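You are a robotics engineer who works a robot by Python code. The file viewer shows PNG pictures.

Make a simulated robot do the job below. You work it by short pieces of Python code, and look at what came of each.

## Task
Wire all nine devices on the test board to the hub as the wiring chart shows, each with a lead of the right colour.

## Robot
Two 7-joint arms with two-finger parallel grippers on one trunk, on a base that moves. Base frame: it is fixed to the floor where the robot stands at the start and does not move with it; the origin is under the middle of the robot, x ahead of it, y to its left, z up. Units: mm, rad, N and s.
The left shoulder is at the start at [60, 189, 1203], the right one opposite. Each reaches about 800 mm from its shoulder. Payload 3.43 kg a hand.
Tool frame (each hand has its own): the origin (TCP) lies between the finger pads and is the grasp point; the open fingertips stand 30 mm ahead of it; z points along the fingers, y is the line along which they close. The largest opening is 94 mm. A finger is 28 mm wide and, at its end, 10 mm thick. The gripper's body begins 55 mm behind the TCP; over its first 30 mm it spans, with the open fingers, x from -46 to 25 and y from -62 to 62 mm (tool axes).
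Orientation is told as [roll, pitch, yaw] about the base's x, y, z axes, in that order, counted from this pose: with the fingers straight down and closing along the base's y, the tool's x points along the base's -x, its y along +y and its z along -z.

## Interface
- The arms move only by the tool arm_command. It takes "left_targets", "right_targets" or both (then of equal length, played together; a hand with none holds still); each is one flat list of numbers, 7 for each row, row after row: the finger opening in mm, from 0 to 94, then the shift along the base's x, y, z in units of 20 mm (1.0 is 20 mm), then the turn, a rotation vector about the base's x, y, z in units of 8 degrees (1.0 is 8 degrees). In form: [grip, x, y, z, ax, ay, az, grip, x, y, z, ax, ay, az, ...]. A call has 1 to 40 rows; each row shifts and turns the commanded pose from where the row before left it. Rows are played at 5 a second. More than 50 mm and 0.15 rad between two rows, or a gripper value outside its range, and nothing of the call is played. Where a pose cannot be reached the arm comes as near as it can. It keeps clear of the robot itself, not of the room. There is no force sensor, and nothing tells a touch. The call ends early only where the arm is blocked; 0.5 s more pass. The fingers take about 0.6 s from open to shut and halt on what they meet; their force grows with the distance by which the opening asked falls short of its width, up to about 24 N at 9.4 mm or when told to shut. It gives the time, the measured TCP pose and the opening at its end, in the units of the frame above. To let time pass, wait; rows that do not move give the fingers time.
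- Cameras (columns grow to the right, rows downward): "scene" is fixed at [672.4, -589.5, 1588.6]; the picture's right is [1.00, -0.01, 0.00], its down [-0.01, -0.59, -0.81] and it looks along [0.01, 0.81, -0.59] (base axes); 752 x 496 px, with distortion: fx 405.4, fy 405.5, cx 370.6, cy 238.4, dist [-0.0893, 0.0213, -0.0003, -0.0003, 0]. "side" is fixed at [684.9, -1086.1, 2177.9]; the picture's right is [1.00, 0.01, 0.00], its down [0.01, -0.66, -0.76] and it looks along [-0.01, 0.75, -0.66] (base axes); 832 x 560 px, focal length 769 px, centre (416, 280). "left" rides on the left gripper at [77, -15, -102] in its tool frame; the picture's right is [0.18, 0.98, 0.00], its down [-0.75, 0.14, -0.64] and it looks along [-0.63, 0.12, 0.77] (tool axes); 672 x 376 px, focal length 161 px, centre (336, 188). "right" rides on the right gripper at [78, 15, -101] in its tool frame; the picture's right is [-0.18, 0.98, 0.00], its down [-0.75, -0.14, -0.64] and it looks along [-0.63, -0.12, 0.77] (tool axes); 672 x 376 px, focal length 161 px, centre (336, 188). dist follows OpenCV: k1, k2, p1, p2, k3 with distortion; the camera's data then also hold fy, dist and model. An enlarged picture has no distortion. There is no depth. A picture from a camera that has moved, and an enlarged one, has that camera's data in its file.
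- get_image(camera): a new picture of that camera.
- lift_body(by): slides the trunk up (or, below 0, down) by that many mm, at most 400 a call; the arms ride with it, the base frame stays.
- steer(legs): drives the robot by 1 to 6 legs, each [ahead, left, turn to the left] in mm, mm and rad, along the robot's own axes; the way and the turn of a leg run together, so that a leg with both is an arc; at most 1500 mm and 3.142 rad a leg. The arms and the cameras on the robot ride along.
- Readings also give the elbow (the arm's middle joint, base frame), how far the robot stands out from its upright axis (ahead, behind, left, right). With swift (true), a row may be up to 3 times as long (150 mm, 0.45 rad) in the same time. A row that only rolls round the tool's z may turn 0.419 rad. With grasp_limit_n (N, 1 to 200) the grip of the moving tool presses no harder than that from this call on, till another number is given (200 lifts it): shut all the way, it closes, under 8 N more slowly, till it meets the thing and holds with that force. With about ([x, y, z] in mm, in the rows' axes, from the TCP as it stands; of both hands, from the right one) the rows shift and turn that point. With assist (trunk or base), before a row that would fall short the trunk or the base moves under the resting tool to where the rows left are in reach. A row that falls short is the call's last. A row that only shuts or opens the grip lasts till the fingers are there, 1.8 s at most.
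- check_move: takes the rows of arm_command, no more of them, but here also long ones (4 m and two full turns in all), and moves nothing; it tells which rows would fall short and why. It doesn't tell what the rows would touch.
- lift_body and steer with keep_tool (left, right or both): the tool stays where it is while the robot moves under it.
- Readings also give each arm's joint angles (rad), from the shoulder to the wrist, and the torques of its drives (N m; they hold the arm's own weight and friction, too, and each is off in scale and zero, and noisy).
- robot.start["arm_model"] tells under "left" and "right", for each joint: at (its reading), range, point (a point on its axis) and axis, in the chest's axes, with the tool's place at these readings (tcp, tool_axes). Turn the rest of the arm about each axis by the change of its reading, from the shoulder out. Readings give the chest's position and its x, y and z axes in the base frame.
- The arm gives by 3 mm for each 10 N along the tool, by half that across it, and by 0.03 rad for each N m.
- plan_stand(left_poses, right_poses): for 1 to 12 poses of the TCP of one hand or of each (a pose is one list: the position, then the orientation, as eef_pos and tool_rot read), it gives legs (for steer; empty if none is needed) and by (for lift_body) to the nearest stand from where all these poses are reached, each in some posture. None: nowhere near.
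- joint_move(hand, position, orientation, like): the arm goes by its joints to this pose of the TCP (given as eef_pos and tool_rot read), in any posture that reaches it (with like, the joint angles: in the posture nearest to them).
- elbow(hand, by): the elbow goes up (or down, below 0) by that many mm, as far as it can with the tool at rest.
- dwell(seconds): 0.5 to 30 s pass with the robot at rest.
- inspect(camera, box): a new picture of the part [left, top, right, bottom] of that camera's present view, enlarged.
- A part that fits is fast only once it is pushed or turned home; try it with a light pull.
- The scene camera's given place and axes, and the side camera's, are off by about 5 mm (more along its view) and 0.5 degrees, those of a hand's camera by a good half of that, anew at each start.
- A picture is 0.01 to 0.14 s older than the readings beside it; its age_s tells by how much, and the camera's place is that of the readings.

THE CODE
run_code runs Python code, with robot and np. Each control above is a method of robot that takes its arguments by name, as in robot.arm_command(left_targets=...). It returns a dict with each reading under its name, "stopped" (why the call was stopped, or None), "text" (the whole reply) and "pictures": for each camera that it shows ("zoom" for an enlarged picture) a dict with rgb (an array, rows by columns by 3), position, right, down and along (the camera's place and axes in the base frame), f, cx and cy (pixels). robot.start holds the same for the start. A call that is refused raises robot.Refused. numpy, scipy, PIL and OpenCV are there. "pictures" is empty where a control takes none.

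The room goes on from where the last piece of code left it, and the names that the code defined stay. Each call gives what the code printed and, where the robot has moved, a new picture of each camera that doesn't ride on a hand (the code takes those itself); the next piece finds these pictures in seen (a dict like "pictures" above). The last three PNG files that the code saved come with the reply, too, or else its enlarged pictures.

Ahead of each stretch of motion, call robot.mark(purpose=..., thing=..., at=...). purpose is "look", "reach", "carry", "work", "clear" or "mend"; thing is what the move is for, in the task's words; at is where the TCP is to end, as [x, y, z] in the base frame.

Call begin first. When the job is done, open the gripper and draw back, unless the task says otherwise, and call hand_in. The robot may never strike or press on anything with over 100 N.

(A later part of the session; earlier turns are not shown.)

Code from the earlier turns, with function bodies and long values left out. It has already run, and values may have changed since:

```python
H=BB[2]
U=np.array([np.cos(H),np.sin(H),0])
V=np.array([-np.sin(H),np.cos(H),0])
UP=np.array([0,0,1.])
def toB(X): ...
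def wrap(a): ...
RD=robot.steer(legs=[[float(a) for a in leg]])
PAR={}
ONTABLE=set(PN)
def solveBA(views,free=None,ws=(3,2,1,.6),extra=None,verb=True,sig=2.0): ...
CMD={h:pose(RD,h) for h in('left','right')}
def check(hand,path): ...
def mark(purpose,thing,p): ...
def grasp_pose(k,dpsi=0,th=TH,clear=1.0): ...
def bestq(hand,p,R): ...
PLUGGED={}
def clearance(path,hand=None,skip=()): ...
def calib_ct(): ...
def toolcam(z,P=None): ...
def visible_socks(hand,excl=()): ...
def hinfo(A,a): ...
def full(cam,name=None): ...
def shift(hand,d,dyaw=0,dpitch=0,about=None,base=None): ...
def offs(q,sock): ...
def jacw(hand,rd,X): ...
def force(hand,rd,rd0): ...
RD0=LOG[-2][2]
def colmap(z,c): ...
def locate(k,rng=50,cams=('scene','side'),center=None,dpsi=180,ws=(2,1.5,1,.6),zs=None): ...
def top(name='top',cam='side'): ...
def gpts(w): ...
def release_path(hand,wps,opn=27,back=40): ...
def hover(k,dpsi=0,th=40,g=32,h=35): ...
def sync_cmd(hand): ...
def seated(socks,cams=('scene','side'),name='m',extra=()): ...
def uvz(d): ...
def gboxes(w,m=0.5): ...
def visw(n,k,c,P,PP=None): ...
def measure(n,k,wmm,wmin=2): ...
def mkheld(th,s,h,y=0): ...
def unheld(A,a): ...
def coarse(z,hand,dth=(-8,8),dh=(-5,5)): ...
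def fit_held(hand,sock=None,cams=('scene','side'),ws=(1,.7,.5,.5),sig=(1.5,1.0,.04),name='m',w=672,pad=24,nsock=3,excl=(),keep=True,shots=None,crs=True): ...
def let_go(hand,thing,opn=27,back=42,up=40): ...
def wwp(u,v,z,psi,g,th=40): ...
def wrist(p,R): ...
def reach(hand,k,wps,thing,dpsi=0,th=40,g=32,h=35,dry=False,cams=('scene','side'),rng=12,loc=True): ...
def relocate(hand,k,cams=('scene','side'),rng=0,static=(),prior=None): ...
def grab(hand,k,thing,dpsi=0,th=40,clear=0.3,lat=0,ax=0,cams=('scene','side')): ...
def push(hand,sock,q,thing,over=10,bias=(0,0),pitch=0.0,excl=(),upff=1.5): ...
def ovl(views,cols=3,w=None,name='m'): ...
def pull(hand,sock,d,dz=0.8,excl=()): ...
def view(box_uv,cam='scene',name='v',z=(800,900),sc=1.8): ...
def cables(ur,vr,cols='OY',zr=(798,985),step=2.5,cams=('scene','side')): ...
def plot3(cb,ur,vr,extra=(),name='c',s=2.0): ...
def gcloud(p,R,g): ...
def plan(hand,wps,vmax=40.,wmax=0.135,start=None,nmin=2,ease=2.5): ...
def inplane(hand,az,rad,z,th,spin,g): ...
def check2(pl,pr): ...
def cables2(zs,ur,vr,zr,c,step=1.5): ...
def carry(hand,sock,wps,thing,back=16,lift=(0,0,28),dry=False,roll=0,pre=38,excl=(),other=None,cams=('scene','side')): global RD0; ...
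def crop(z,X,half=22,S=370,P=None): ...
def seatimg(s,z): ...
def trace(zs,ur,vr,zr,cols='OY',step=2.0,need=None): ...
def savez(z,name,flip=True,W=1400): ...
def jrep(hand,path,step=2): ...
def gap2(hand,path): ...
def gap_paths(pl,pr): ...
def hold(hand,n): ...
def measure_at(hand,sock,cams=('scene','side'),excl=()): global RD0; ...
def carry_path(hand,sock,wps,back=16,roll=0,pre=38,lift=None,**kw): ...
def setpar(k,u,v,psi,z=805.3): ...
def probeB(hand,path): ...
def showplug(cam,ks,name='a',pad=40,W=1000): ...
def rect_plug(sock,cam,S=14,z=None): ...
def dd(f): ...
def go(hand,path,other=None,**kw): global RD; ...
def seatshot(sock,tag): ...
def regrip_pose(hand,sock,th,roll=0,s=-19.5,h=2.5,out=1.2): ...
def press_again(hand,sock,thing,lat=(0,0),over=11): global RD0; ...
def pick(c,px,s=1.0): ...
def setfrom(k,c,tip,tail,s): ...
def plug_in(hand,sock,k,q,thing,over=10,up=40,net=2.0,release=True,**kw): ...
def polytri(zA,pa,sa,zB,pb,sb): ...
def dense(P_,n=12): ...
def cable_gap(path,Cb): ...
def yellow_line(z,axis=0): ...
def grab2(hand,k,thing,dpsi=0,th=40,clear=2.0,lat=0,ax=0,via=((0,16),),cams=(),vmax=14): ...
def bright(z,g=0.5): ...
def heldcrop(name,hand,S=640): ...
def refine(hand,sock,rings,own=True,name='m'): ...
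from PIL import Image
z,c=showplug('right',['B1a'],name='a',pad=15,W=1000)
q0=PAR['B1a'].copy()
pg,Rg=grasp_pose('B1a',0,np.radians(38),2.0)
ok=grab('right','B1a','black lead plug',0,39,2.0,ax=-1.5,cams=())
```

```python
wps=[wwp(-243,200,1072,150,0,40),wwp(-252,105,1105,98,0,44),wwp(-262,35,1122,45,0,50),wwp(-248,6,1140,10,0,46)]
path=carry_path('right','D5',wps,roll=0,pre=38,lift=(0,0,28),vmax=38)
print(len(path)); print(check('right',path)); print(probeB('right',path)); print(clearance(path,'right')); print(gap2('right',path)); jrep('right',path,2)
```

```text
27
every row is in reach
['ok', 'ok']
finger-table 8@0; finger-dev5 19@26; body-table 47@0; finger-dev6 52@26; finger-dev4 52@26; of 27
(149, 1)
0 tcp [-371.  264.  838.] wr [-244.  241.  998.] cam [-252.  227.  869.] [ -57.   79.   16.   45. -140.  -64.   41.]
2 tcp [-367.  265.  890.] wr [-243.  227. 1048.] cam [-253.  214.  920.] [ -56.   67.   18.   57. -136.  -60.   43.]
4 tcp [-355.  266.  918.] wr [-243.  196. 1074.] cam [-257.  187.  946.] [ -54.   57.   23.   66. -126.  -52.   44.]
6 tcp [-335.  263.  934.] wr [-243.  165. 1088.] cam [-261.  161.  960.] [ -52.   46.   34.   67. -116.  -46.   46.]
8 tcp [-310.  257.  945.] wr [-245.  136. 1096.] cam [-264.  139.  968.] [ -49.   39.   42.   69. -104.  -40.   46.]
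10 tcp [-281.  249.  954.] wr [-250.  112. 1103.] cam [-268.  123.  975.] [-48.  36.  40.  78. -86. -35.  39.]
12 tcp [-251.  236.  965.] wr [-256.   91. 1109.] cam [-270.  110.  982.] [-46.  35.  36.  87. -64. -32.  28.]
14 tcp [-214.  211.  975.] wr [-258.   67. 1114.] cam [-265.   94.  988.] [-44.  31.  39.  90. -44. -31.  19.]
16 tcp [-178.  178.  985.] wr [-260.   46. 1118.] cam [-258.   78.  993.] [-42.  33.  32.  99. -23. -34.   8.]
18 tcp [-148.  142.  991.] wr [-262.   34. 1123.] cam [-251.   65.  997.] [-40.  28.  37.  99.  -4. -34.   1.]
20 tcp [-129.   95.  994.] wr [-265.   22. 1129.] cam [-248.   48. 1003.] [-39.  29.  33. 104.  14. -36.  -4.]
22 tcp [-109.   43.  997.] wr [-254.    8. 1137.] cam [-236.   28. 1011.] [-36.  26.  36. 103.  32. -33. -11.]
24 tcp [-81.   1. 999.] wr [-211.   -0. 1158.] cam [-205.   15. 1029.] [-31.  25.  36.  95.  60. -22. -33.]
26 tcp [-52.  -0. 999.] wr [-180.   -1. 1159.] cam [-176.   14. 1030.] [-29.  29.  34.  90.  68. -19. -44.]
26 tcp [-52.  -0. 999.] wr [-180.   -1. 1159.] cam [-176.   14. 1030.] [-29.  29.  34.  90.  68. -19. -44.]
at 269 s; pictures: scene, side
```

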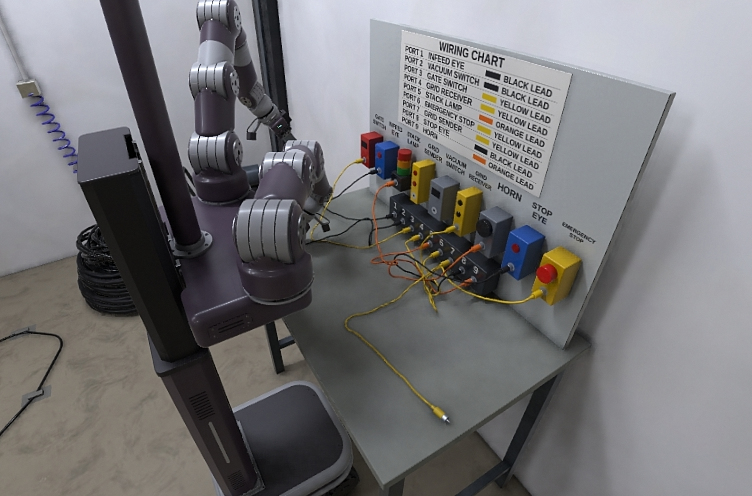

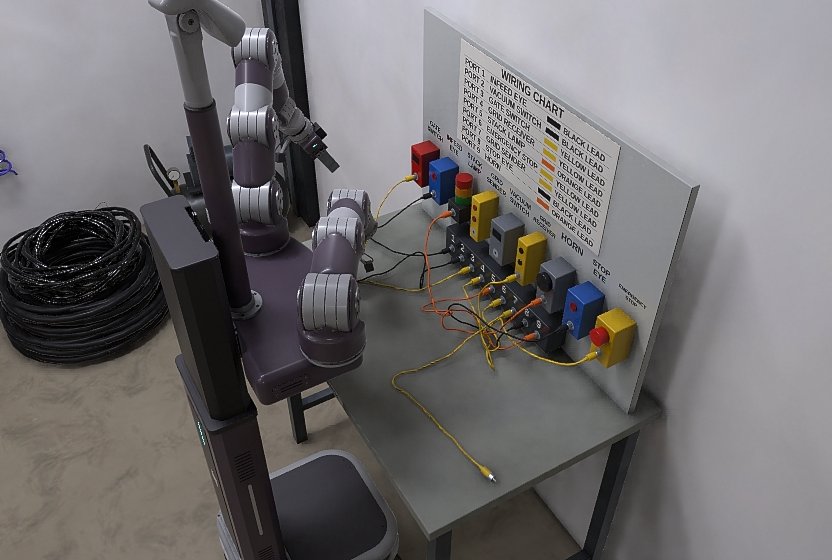

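```python
wps=[wwp(-240,198,1080,150,0,39),wwp(-250,100,1135,98,0,40),wwp(-258,25,1165,45,0,43),wwp(-240,3,1165,9,0,42)]
path=carry_path('right','D5',wps,roll=0,pre=38,lift=(0,0,28),vmax=38)
t=check('right',path); pb=probeB('right',path); print(len(path),t,pb); print(clearance(path,'right')); jrep('right',path,2)
j6=[np.degrees(bestq('right',p,R)[5]) for p,R,g in path]
print(np.round(j6))
if 'every row' in t and pb==['ok','ok'] and max(j6)<-17:
    mark('carry','black lead plug to the vacuum switch',path[-1][0])
    ok=go('right',path)
    if ok:
        q=measure_at('right','D5')
        full('right','f')
```

```text
27 every row is in reach ['ok', 'ok']
finger-table 8@0; finger-dev5 19@26; body-table 47@0; finger-dev6 52@26; finger-dev4 52@26; of 27
0 tcp [-371.  264.  838.] wr [-244.  241.  998.] cam [-252.  227.  869.] [ -57.   79.   16.   45. -140.  -64.   41.]
2 tcp [-365.  263.  891.] wr [-242.  227. 1050.] cam [-251.  214.  922.] [ -56.   67.   17.   58. -136.  -60.   42.]
4 tcp [-350.  262.  923.] wr [-240.  195. 1083.] cam [-252.  185.  954.] [ -53.   53.   29.   62. -129.  -53.   47.]
6 tcp [-329.  257.  945.] wr [-240.  164. 1104.] cam [-254.  157.  975.] [ -51.   43.   36.   66. -120.  -46.   50.]
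8 tcp [-305.  248.  960.] wr [-242.  134. 1118.] cam [-258.  132.  990.] [ -49.   35.   42.   71. -110.  -40.   51.]
10 tcp [-279.  236.  973.] wr [-247.  108. 1130.] cam [-264.  112. 1002.] [-47.  33.  38.  82. -95. -33.  47.]
12 tcp [-251.  220.  986.] wr [-253.   87. 1142.] cam [-268.   95. 1014.] [-45.  28.  38.  88. -79. -27.  41.]
14 tcp [-219.  192. 1000.] wr [-256.   62. 1153.] cam [-268.   76. 1025.] [-43.  30.  28. 100. -54. -25.  27.]
16 tcp [-187.  159. 1011.] wr [-258.   39. 1162.] cam [-264.   58. 1034.] [-41.  23.  35. 100. -34. -23.  18.]
18 tcp [-158.  123. 1015.] wr [-258.   25. 1165.] cam [-259.   45. 1037.] [-39.  24.  31. 105. -10. -23.   5.]
20 tcp [-137.   84. 1015.] wr [-258.   15. 1165.] cam [-254.   34. 1037.] [-37.  21.  35. 104.  13. -23.  -7.]
22 tcp [-116.   41. 1014.] wr [-250.    6. 1165.] cam [-241.   23. 1037.] [-35.  22.  34. 104.  35. -25. -17.]
24 tcp [ -81.    1. 1001.] wr [-210.   -0. 1160.] cam [-205.   15. 1031.] [-31.  26.  34.  97.  60. -21. -34.]
26 tcp [-52.  -0. 999.] wr [-180.   -1. 1159.] cam [-176.   14. 1030.] [-29.  29.  34.  90.  68. -19. -44.]
26 tcp [-52.  -0. 999.] wr [-180.   -1. 1159.] cam [-176.   14. 1030.] [-29.  29.  34.  90.  68. -19. -44.]
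[-64. -64. -60. -56. -53. -49. -46. -43. -40. -36. -33. -30. -27. -26. -25. -24. -23. -24. -23. -23. -23. -24. -25. -25. -21. -20. -19.]
right 27 rows t=275.1 at [ -52.1   -0.3 1000. ] err [-0.2  0.1  1.2] rot [0.1 0.  0.1] grip 13.6 q [-29.  28.  34.  90.  68. -19. -44.] chest 1199
coarse 4.79 theta 39.8 h 3.48
fit: r719/H82:41,0.8 s720/H82:10,0.7 d721/H82:8,1.0 r722/D4:60,0.3 r719/D5:4,1.6
held: theta 39.9 s_tip -17.2 h_tip 3.3 y 0.5 yaw 0.1 | was theta 38.8 s_tip -17.2 h_tip 3.5 y 0.3 yaw -0.1 | sd [0.4 0.4 0.4] [0.4 0.6] cam [-0.3  0.6 -0. ] [-0.3 -0.5  0.1] tool-read [ 0.3 -0.5 -0.2]
collar from D5: u -16.0 v -0.29 z 0.86; yaw 0.0 pitch -1.2
track [ 0.1 -0.4  1.1]
at 276 s; pictures: scene, side, m.png, f.png
```

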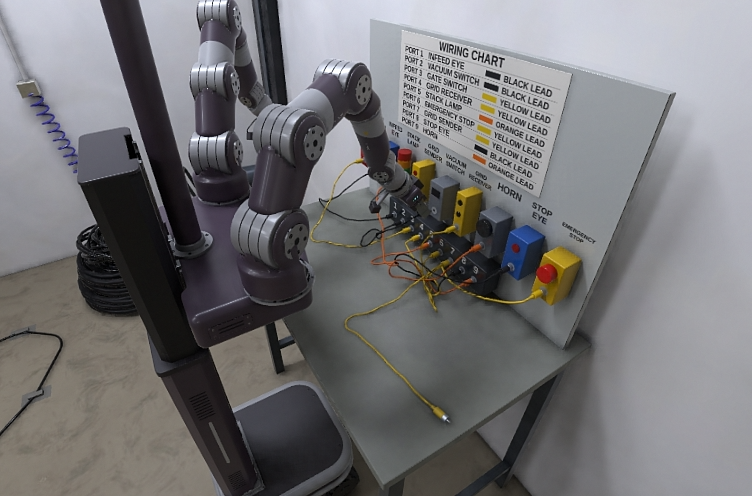

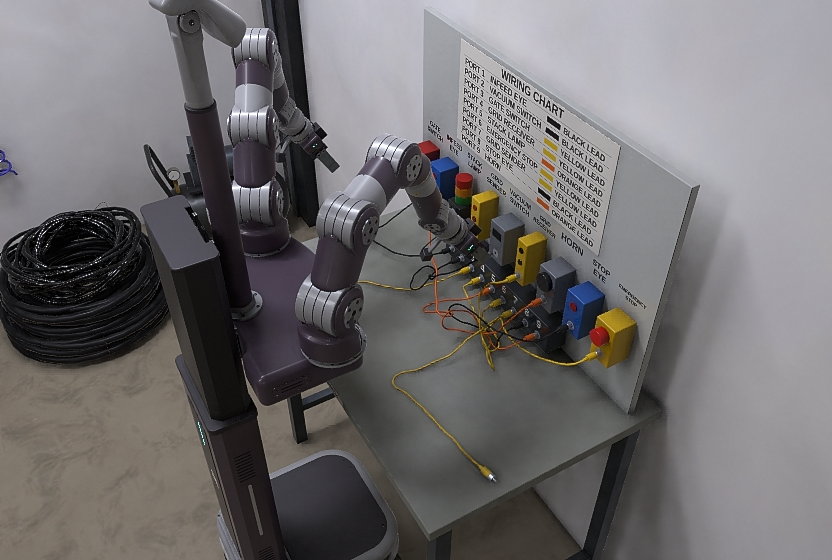

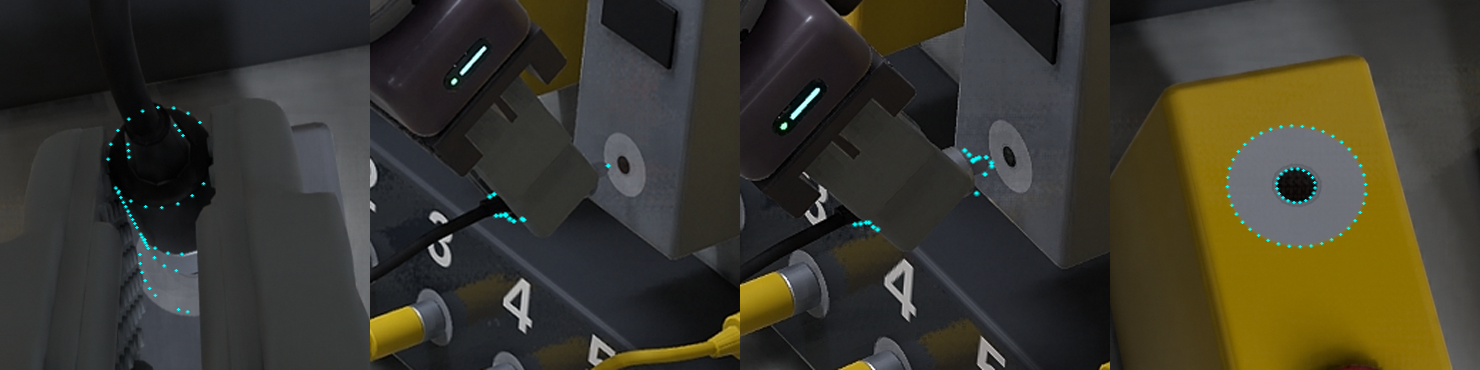

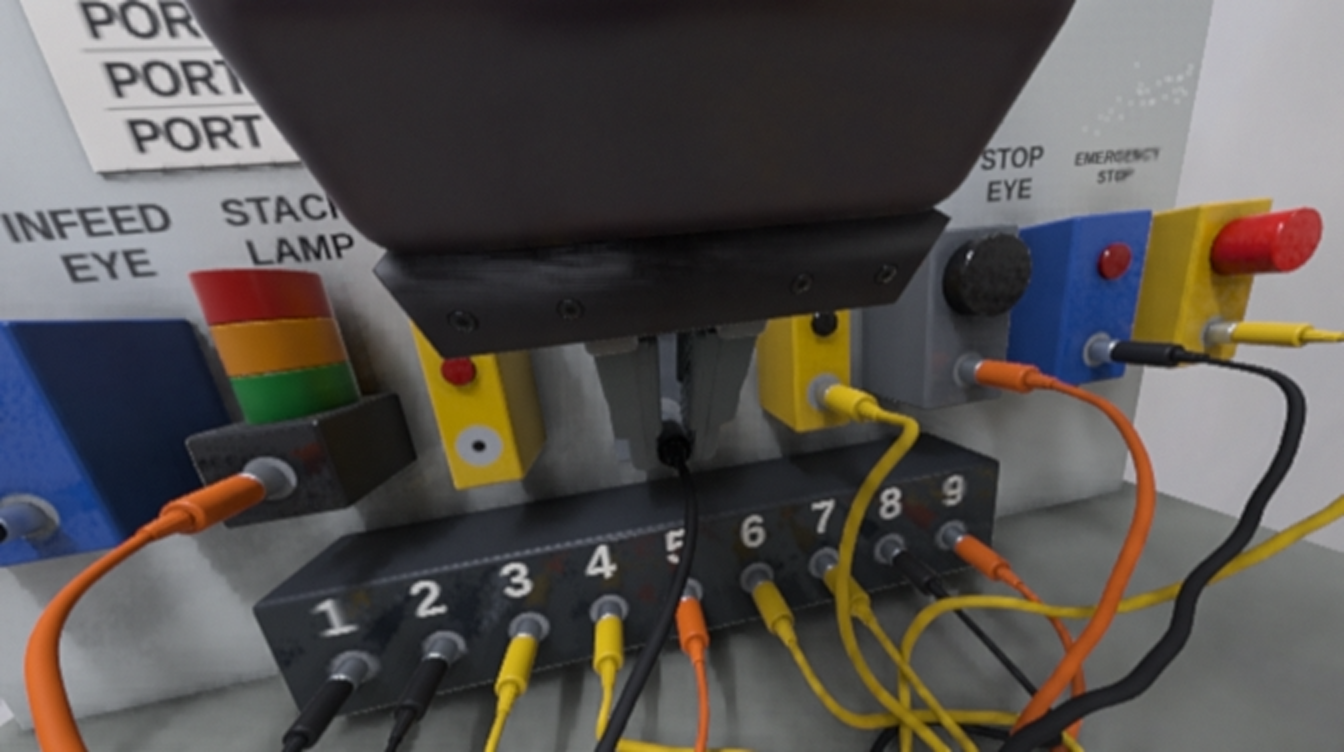

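```python
q=refine('right','D5',['D6','D3','P4','P6'])
```

```text
fit: r719/H82:41,0.9 s720/H82:11,0.8 d721/H82:9,1.3 r722/D4:60,0.2 r719/D5:1,2.2 r723/D6:29,0.2 r724/D3:29,0.3 r725/P4:29,0.4 r726/P6:29,0.1
theta 40.0 s_tip -17.1 h_tip 3.3 y 0.6 yaw 0.1 sd [0.4 0.2 0.3] collar from D5: u -16.6 v -0.54 z 1.18; yaw 0.1 pitch -1.3
at 276 s; pictures: m.png
```

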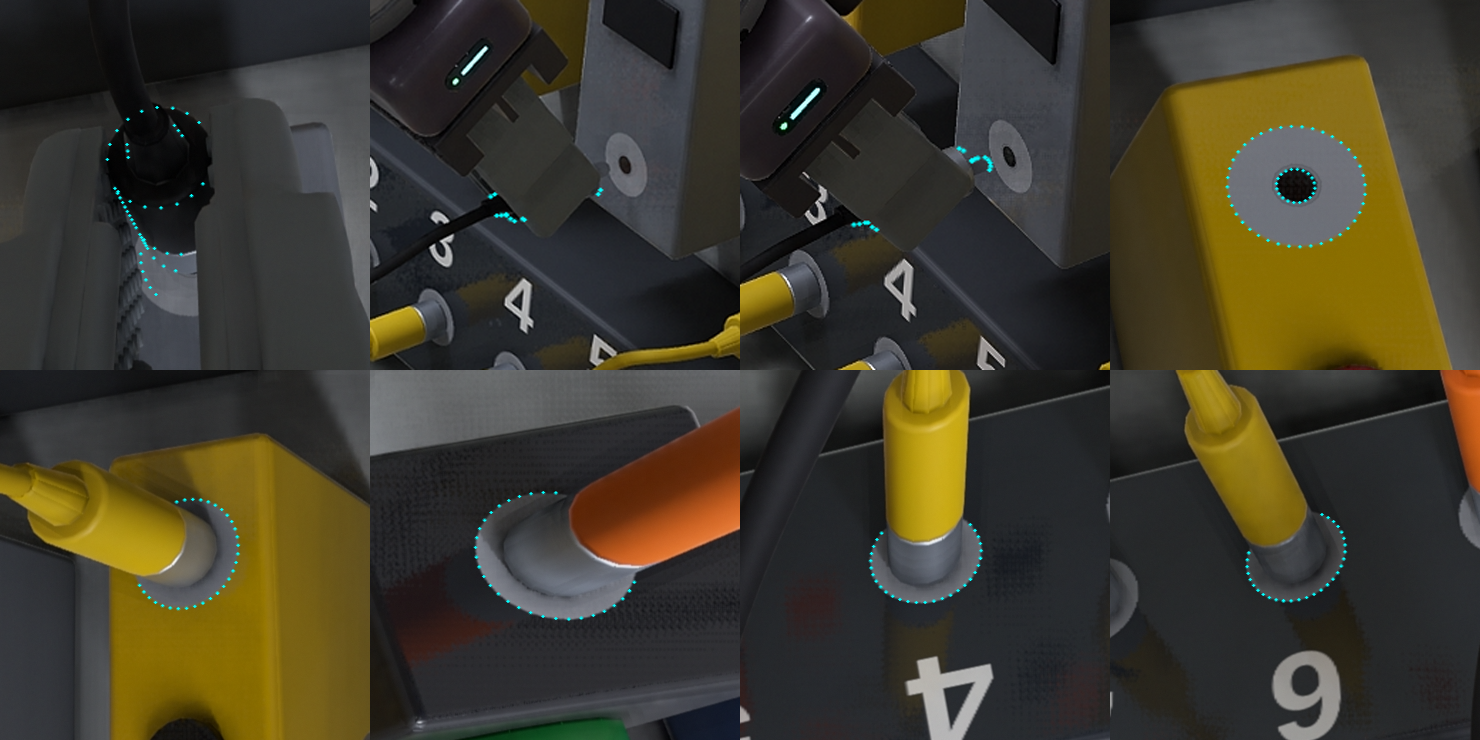

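```python
ok=plug_in('right','D5','B1a',q,'black lead plug',over=10,up=40)
print(ok)
Image.fromarray(seatshot('D5','')).save('s.png')
```

```text
right 8 rows t=277.6 at [-35.1  -0.9 998.4] err [-9.2 -1.1  0.9] rot [-0.6  0.4 -0. ] grip 13.6 q [-28.  32.  31.  88.  70. -19. -47.] chest 1198
force [9.7 2.5 2.2]
coarse 4.90 theta 39.0 h 3.27
fit: r727/H83:43,0.7 s728/H83:11,1.0 d729/H83:9,0.7 r730/D4:60,0.3 r727/D5:5,0.2
held: theta 39.4 s_tip -17.5 h_tip 3.3 y 0.4 yaw 0.0 | was theta 40.0 s_tip -17.1 h_tip 3.3 y 0.6 yaw 0.1 | sd [0.5 0.4 0.4] [0.5 0.7] cam [-0.3 -0.2 -0.5] [ 0.5  0.3 -0.6] tool-read [-0.5  0.7 -0.5]
collar from D5: u 0.9 v 0.13 z -0.44; yaw -0.0 pitch 0.0
NOT HOME?
False
at 278 s; pictures: scene, side, p.png, s.png
```

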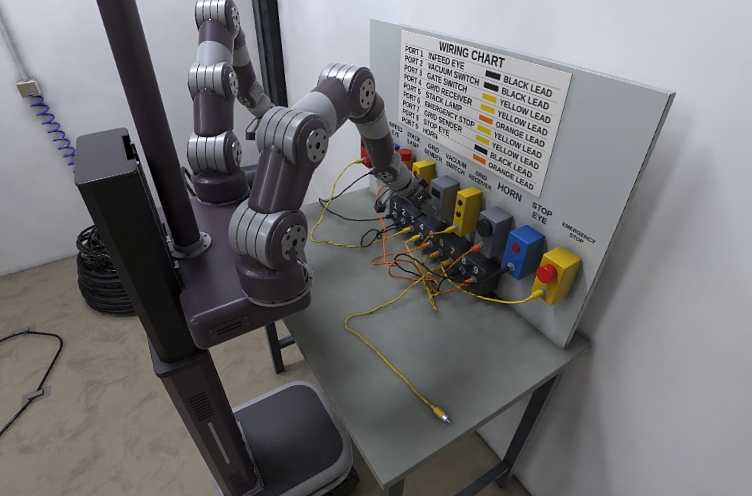

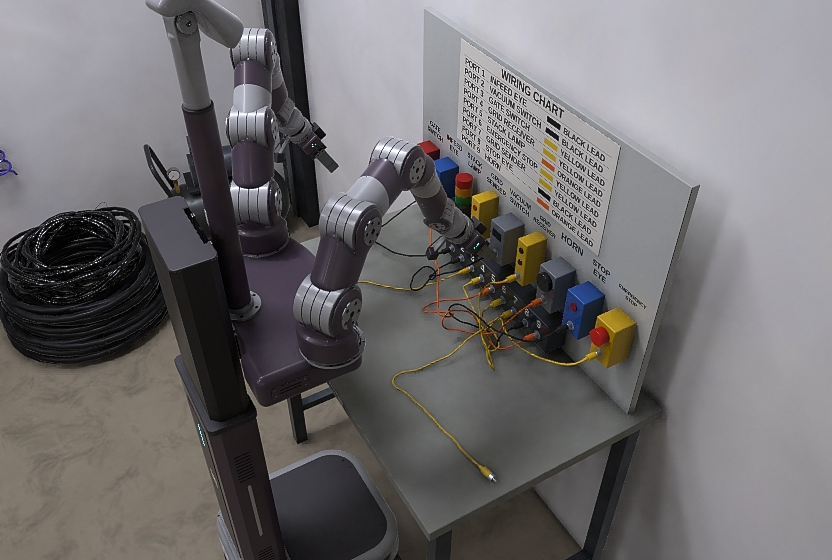

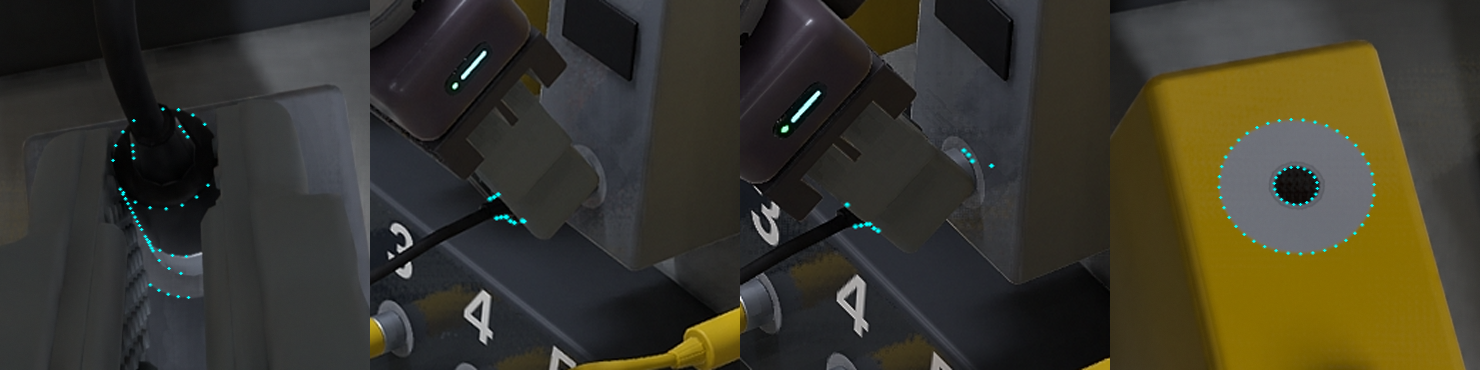

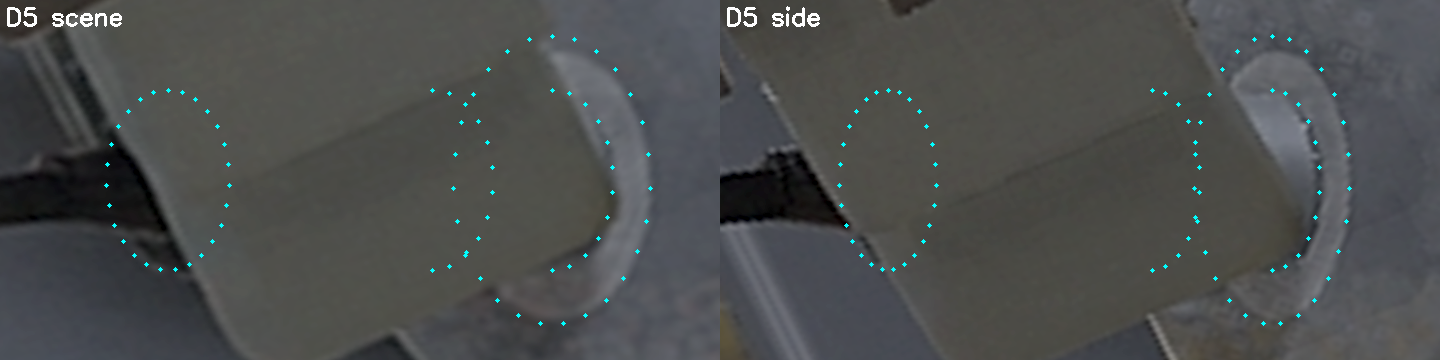

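```python
r0=RD; d=12.0
go('right',[(*shift('right',(-U*d-UP*0.8)*f),0) for f in (0.4,0.8,1)])
F=force('right',RD,RD0); mv=uvz(np.array(RD['right_eef_pos'])-r0['right_eef_pos'])
print('pull force',F,'hand moved',mv.round(1))
q=fit_held('right','D5',sig=(1.0,0.8,0.03),excl=('D5',),cams=(),name=None)
u1=offs(q,'D5')[0]
if u1>-1.0 and mv[0]>-1.2:
    PLUGGED['D5']='B1a'; let_go('right','black lead plug',up=40)
Image.fromarray(seatshot('D5','')).save('s.png')
```

```text
right 3 rows t=278.4 at [-36.   -1.5 996.8] err [ 1.9 -1.7  0.1] rot [-0.1 -0.1 -0.3] grip 13.6 q [-28.  30.  34.  87.  67. -20. -44.] chest 1198
pull force [-6.8  3.7  2.8] hand moved [-0.9 -0.6 -1.6]
coarse 5.13 theta 39.4 h 3.56
fit: r733/H84:43,0.8 r734/D4:60,0.3 r733/D5:5,0.0
held: theta 39.3 s_tip -17.9 h_tip 3.5 y 0.3 yaw 0.0 | was theta 39.4 s_tip -17.5 h_tip 3.3 y 0.4 yaw 0.0 | sd [0.7 0.5 0.4] [0.5 0.7] cam [ 0.3  0.1 -0.8] [0.1 0.9 0.3] tool-read [-0.4  1.3  0.7]
collar from D5: u 0.8 v -0.06 z -0.56; yaw -0.2 pitch 0.8
right 4 rows t=279.9 at [ -70.8   -1.4 1025.7] err [-0.7 -1.7  2. ] rot [-0.1  0.3 -0.3] grip 26.8 q [-30.  22.  34.  96.  69. -20. -43.] chest 1198
at 280 s; pictures: scene, side, s.png
```

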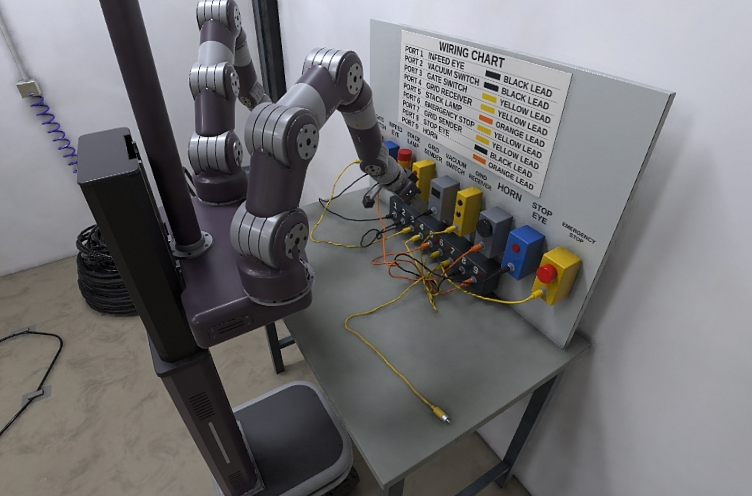

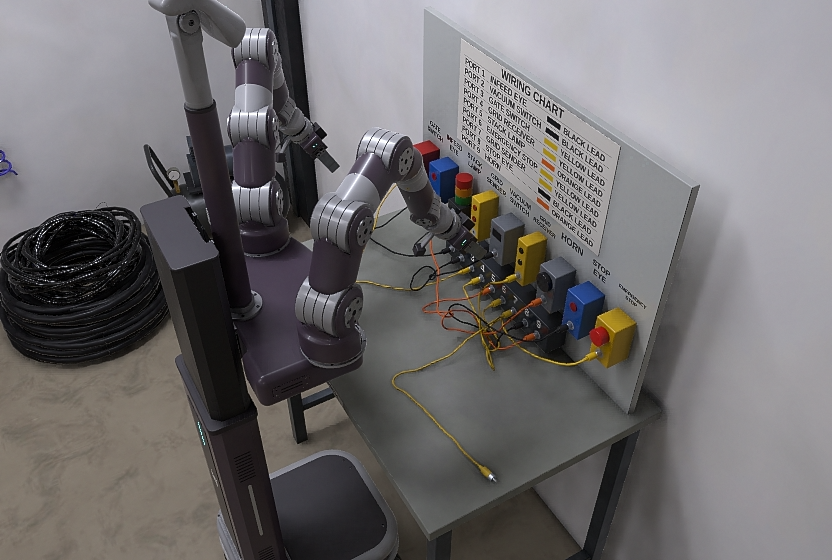

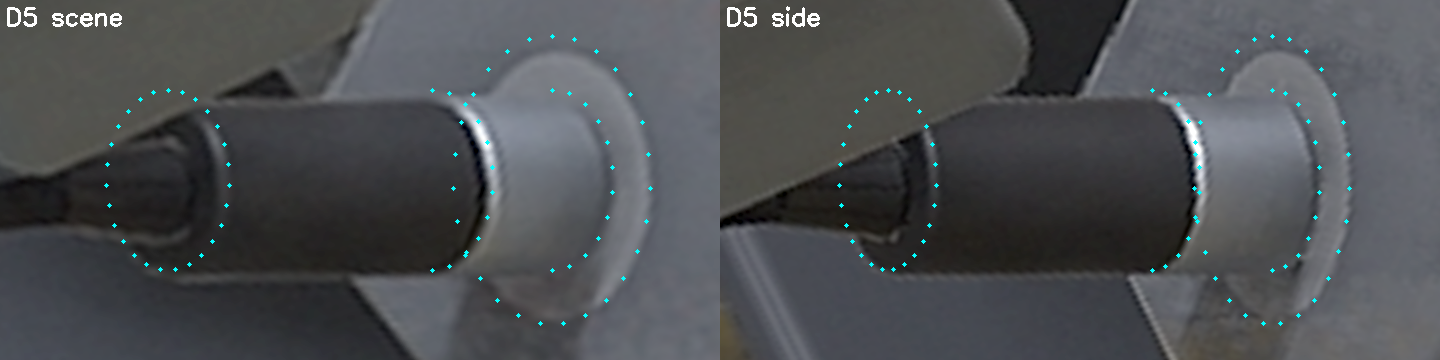

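```python
locate('Y4a',30,dpsi=25)
z,c=showplug('scene',['Y4a'],name='a')
for th in (32,35):
    hv=hover('Y4a',0,th,32,35); print(toB(hv[0]),wrist(*hv[:2]), wrist(*CMD['right']))
    wps=[wwp(-245,-60,1190,-12,30,39),wwp(-280,-215,1150,-48,32,36),wwp(-322,-308,1082,-70,32,th),hv]
    path=plan('right',wps)
    pg,Rg=grasp_pose('Y4a',0,np.radians(th),2.0)
    print(len(path)); print(check('right',path+[(pg,Rg,32)])); print(probeB('right',path)); print(clearance(path+[(pg,Rg,32)],'right'))
    if th==32: jrep('right',path+[(pg,Rg,32)],2)
zA=view(((-420,10),(-520,120)),'scene','v',z=(800,980),sc=1.8)
```

```text
fit: 
Y4a score 19.9 [-301.  -451.4  805.4] [-79.9   0.2] moved 1.5
[-306.5 -420.5  866.7] [-326. -314. 1041.] [-202.    0. 1181.]
17
every row is in reach
['ok', 'ok']
finger-table 2@17; finger-plugD5 24@0; finger-dev5 41@0; body-trunk 48@14; finger-plugD6 50@2; of 18
0 tcp [ -74.   -6. 1025.] wr [-206.   -4. 1182.] cam [-198.   11. 1054.] [-30.  26.  27. 101.  64. -22. -38.]
2 tcp [-104.  -58. 1030.] wr [-233.  -40. 1189.] cam [-225.  -26. 1060.] [-27.  18.  32. 108.  62. -24. -31.]
4 tcp [-135. -126. 1028.] wr [-256.  -87. 1189.] cam [-248.  -74. 1060.] [-21.  14.  31. 119.  57. -28. -22.]
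6 tcp [-158. -196. 1016.] wr [-267. -135. 1178.] cam [-258. -123. 1050.] [-12.  11.  37. 120.  54. -30. -16.]
8 tcp [-181. -265.  998.] wr [-274. -185. 1162.] cam [-264. -173. 1033.] [ -1.  11.  41. 120.  50. -31. -10.]
10 tcp [-214. -328.  974.] wr [-286. -234. 1141.] cam [-276. -223. 1013.] [ 11.  12.  46. 118.  45. -32.  -5.]
12 tcp [-254. -382.  941.] wr [-307. -283. 1113.] cam [-298. -269.  985.] [ 24.  15.  52. 113.  38. -33.   0.]
14 tcp [-295. -416.  892.] wr [-325. -312. 1065.] cam [-313. -297.  937.] [ 32.  23.  56. 106.  37. -37.   7.]
16 tcp [-306. -420.  867.] wr [-326. -314. 1041.] cam [-313. -300.  912.] [ 32.  32.  53. 105.  38. -39.  12.]
17 tcp [-306. -420.  833.] wr [-326. -314. 1007.] cam [-313. -300.  878.] [ 32.  42.  50. 102.  35. -43.  15.]
[-306.7 -419.2  866.4] [-327. -303. 1034.] [-202.    0. 1181.]
17
every row is in reach
['ok', 'ok']
finger-table 2@17; finger-plugD5 24@0; finger-dev5 41@0; body-trunk 43@16; finger-plugD6 50@2; of 18
at 280 s; pictures: scene, side, a.png, v.png
```

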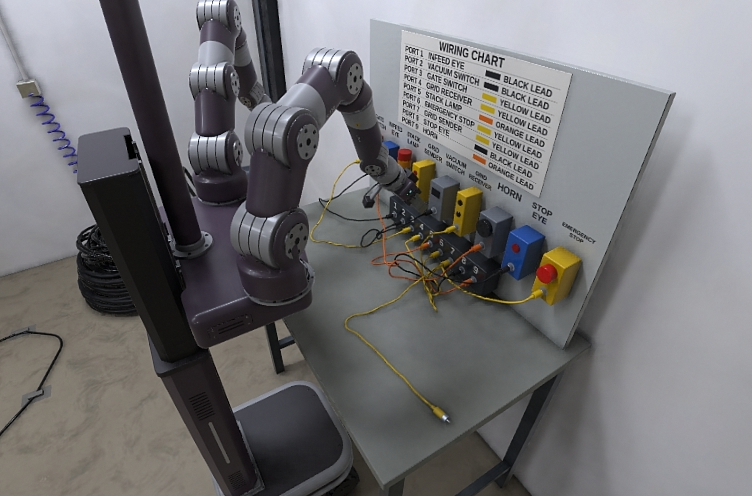

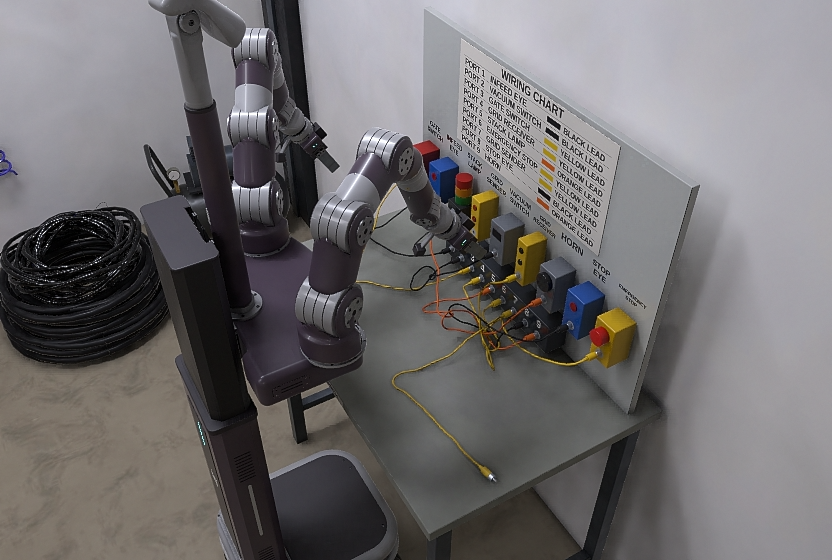

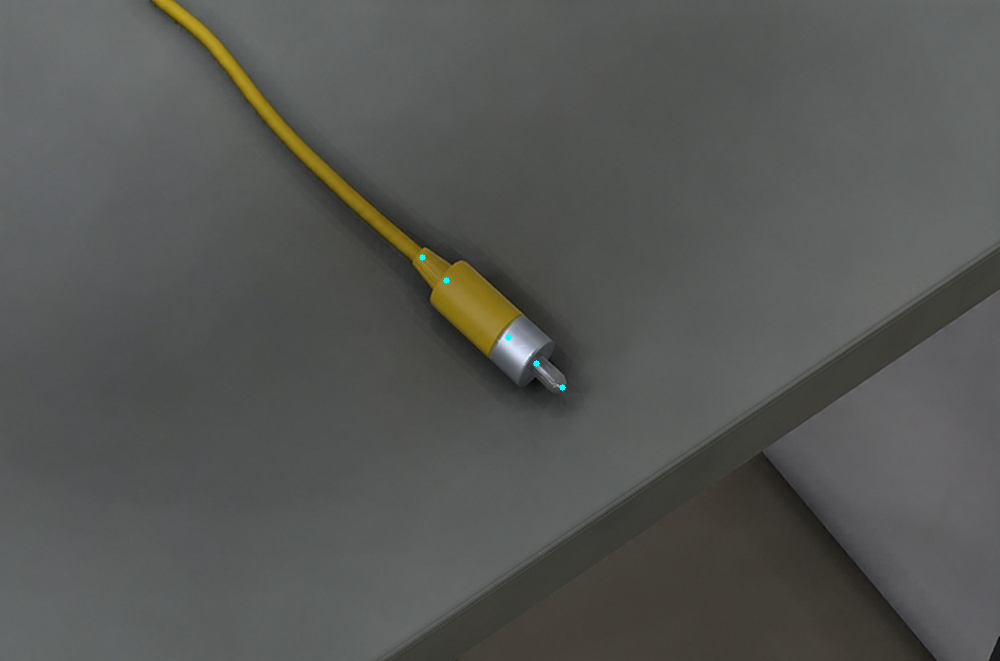

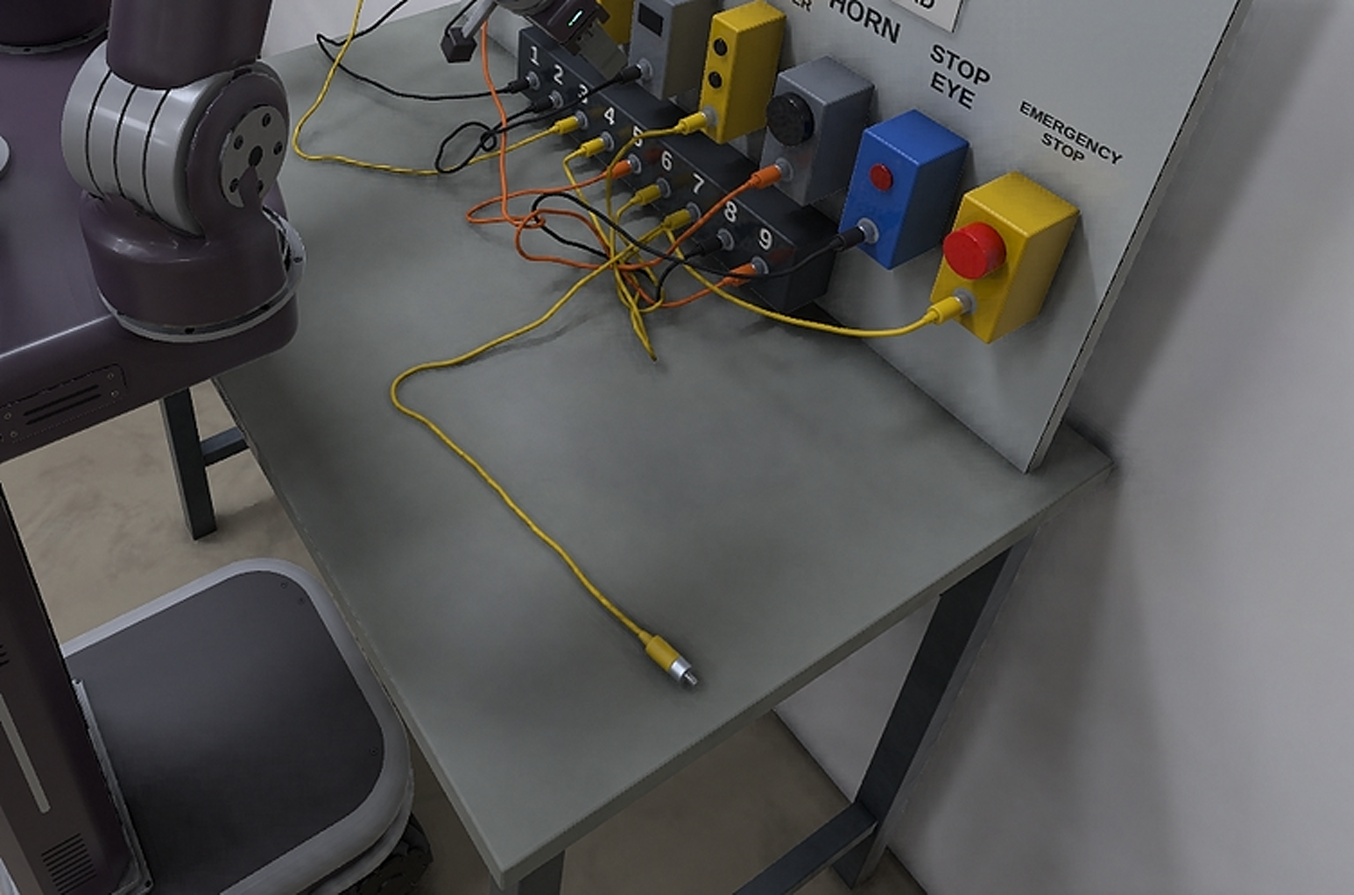

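```python
hv=hover('Y4a',0,36,32,35)
wps=[wwp(-250,-55,1192,-12,30,39),wwp(-282,-208,1150,-50,32,37),wwp(-320,-296,1078,-76,32,36),hv]
path=plan('right',wps)
t=check('right',path); pb=probeB('right',path); print(t,pb,clearance(path,'right'))
if 'every row' in t:
    mark('reach','yellow lead plug',grasp_pose('Y4a',0,np.radians(36))[0])
    ok=go('right',path)
    if ok:
        relocate('right','Y4a',cams=())
        full('right','f')
```

```text
every row is in reach ['ok', 'ok'] finger-plugD5 24@0; finger-table 36@16; body-trunk 41@16; finger-dev5 41@0; finger-plugD6 54@2; of 17
right 17 rows t=283.8 at [-307.1 -419.1  869.5] err [-0.3 -0.3  3.2] rot [0.4 0.3 0. ] grip 32.1 q [ 30.  16.  76.  91.  47. -37.   3.] chest 1195
fit: r741/Y4a_641:72,0.3
 -> Y4a [-300.  -450.2  805.9] [-79.7   1.1] vs before [1.  1.2 0.5] cam [ 0.9  0.5 -0.1] track [-1.1 -0.3  2.4]
at 284 s; pictures: scene, side, m.png, f.png
```

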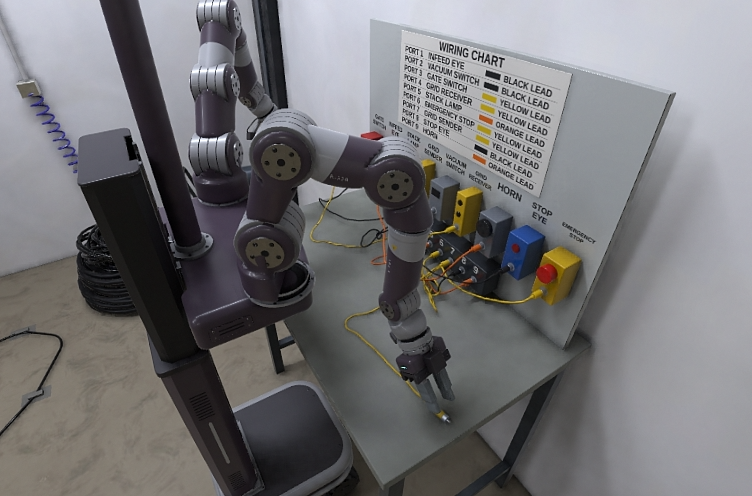

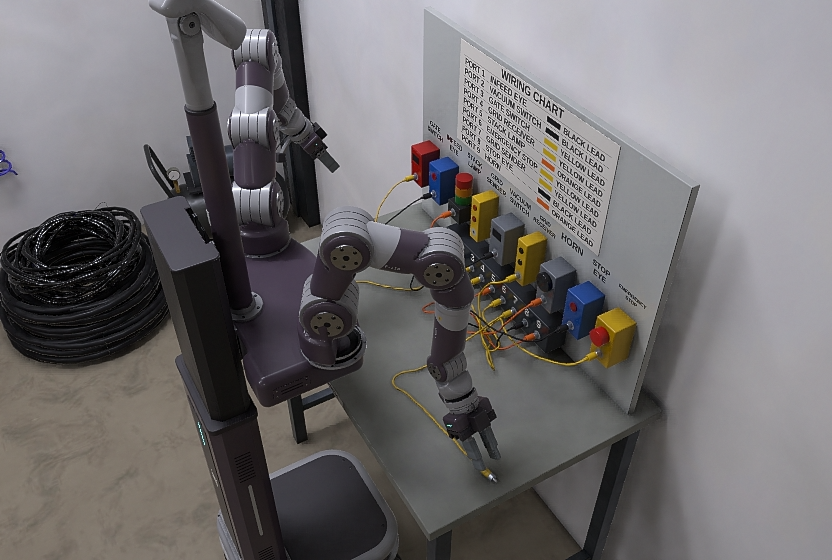

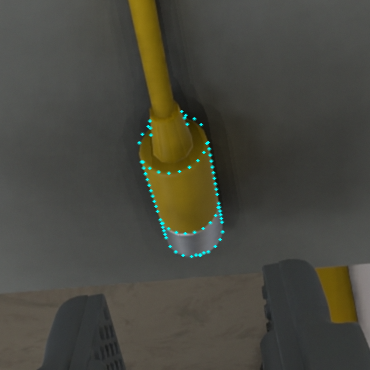

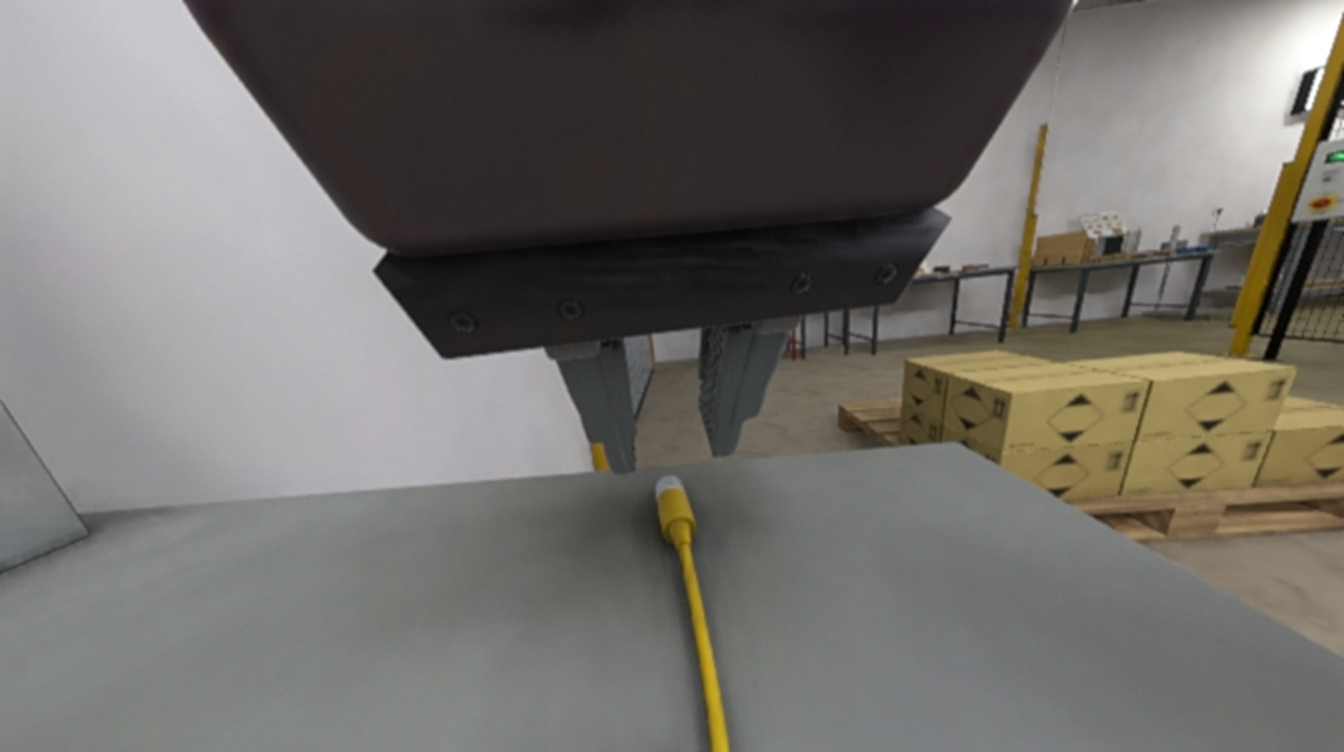

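```python
print([k for k in RD if 'elbow' in k], toB(RD['right_elbow']) if 'right_elbow' in RD else '')
ok=grab('right','Y4a','yellow lead plug',0,36,2.5,ax=-1.5,cams=())
print(ok)
```

```text
['left_elbow', 'right_elbow'] [-351.4 -289.2 1308.6]
right 5 rows t=285.7 at [-306.5 -415.8  830.9] err [-1.5  0.   0.5] rot [-0.2 -0.3 -0.2] grip 13.2 q [ 29.  25.  79.  82.  46. -40.   7.] chest 1195
coarse 3.93 theta 35.4 h 3.04
fit: r743/H85:40,0.9
held: theta 35.6 s_tip -17.3 h_tip 3.0 y 0.5 yaw 0.3 | was theta 35.4 s_tip -17.0 h_tip 2.0 y 0.0 yaw 0.0 | sd [0.8 0.9 0.8] [0.5 0.7] cam [ 0.8 -0.3 -0.1] [0.2 0.4 0. ] tool-read [-0.8 -0.2  0.2]
True
at 286 s; pictures: scene, side, g.png
```

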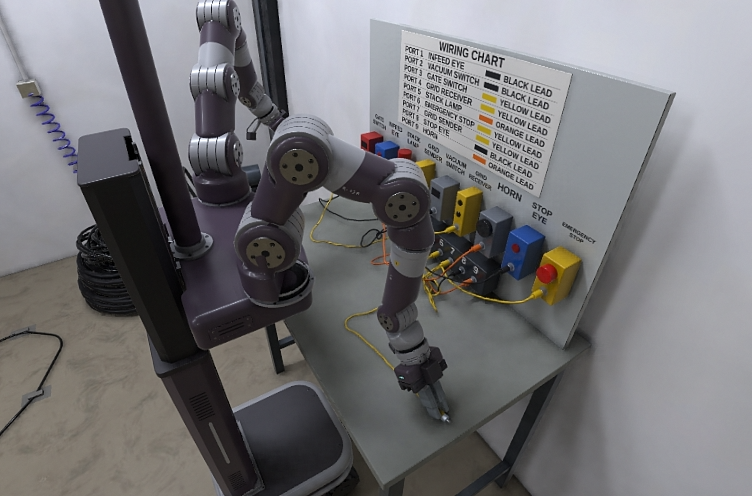

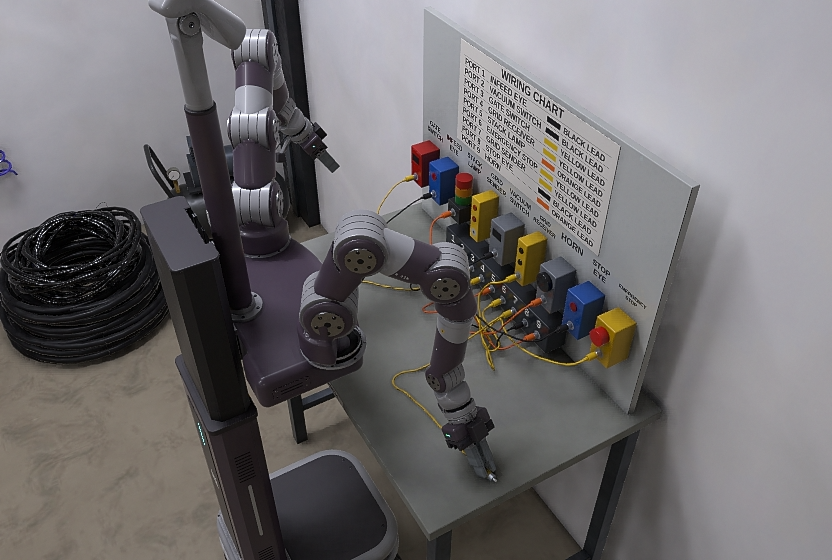

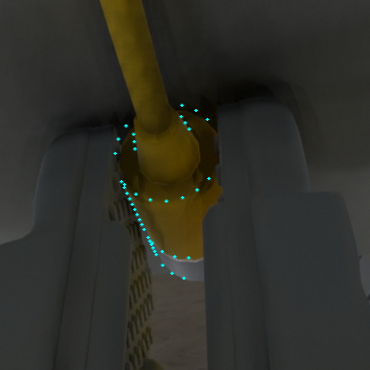

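```python
wps=[wwp(-303,-255,1092,-66,0,36),wwp(-280,-115,1172,-32,0,37),wwp(-262,40,1190,-6,0,37)]
path=carry_path('right','D4',wps,roll=0,pre=42,lift=(0,0,28),vmax=40)
print(len(path)); print(check('right',path)); print(probeB('right',path)); print(clearance(path,'right')); print(gap2('right',path)); jrep('right',path,2)
```

```text
20
every row is in reach
['ok', 'ok']
finger-table 8@0; finger-dev4 19@19; body-trunk 39@1; body-dev4 48@19; finger-dev5 52@19; of 20
(282, 17)
0 tcp [-305. -416.  838.] wr [-327. -296. 1003.] cam [-312. -293.  875.] [ 29.  42.  50. 104.  39. -48.  17.]
2 tcp [-288. -401.  893.] wr [-318. -283. 1058.] cam [-304. -278.  929.] [ 25.  24.  57. 107.  43. -42.   9.]
4 tcp [-245. -352.  936.] wr [-300. -244. 1102.] cam [-287. -236.  974.] [ 14.  16.  53. 113.  47. -37.   3.]
6 tcp [-213. -290.  973.] wr [-291. -196. 1137.] cam [-280. -186. 1009.] [  2.   9.  50. 117.  53. -34.  -5.]
8 tcp [-187. -221.  999.] wr [-284. -145. 1163.] cam [-274. -133. 1034.] [-11.   9.  41. 121.  59. -32. -11.]
10 tcp [-168. -147. 1013.] wr [-278.  -91. 1177.] cam [-271.  -78. 1048.] [-22.  12.  35. 121.  64. -30. -18.]
12 tcp [-158.  -70. 1021.] wr [-276.  -34. 1185.] cam [-271.  -20. 1056.] [-32.  12.  36. 114.  74. -28. -30.]
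14 tcp [-145.    7. 1026.] wr [-268.   24. 1190.] cam [-265.   39. 1061.] [-40.  17.  33. 106.  85. -27. -42.]
16 tcp [-111.   75. 1012.] wr [-232.   79. 1178.] cam [-233.   94. 1049.] [-43.  25.  35.  88. 100. -25. -62.]
18 tcp [-58.  98. 999.] wr [-178.   98. 1166.] cam [-180.  113. 1037.] [-40.  33.  36.  70. 116. -25. -84.]
19 tcp [-51.  98. 999.] wr [-170.   98. 1166.] cam [-173.  113. 1037.] [-39.  36.  32.  72. 116. -24. -84.]
at 286 s; pictures: scene, side
```

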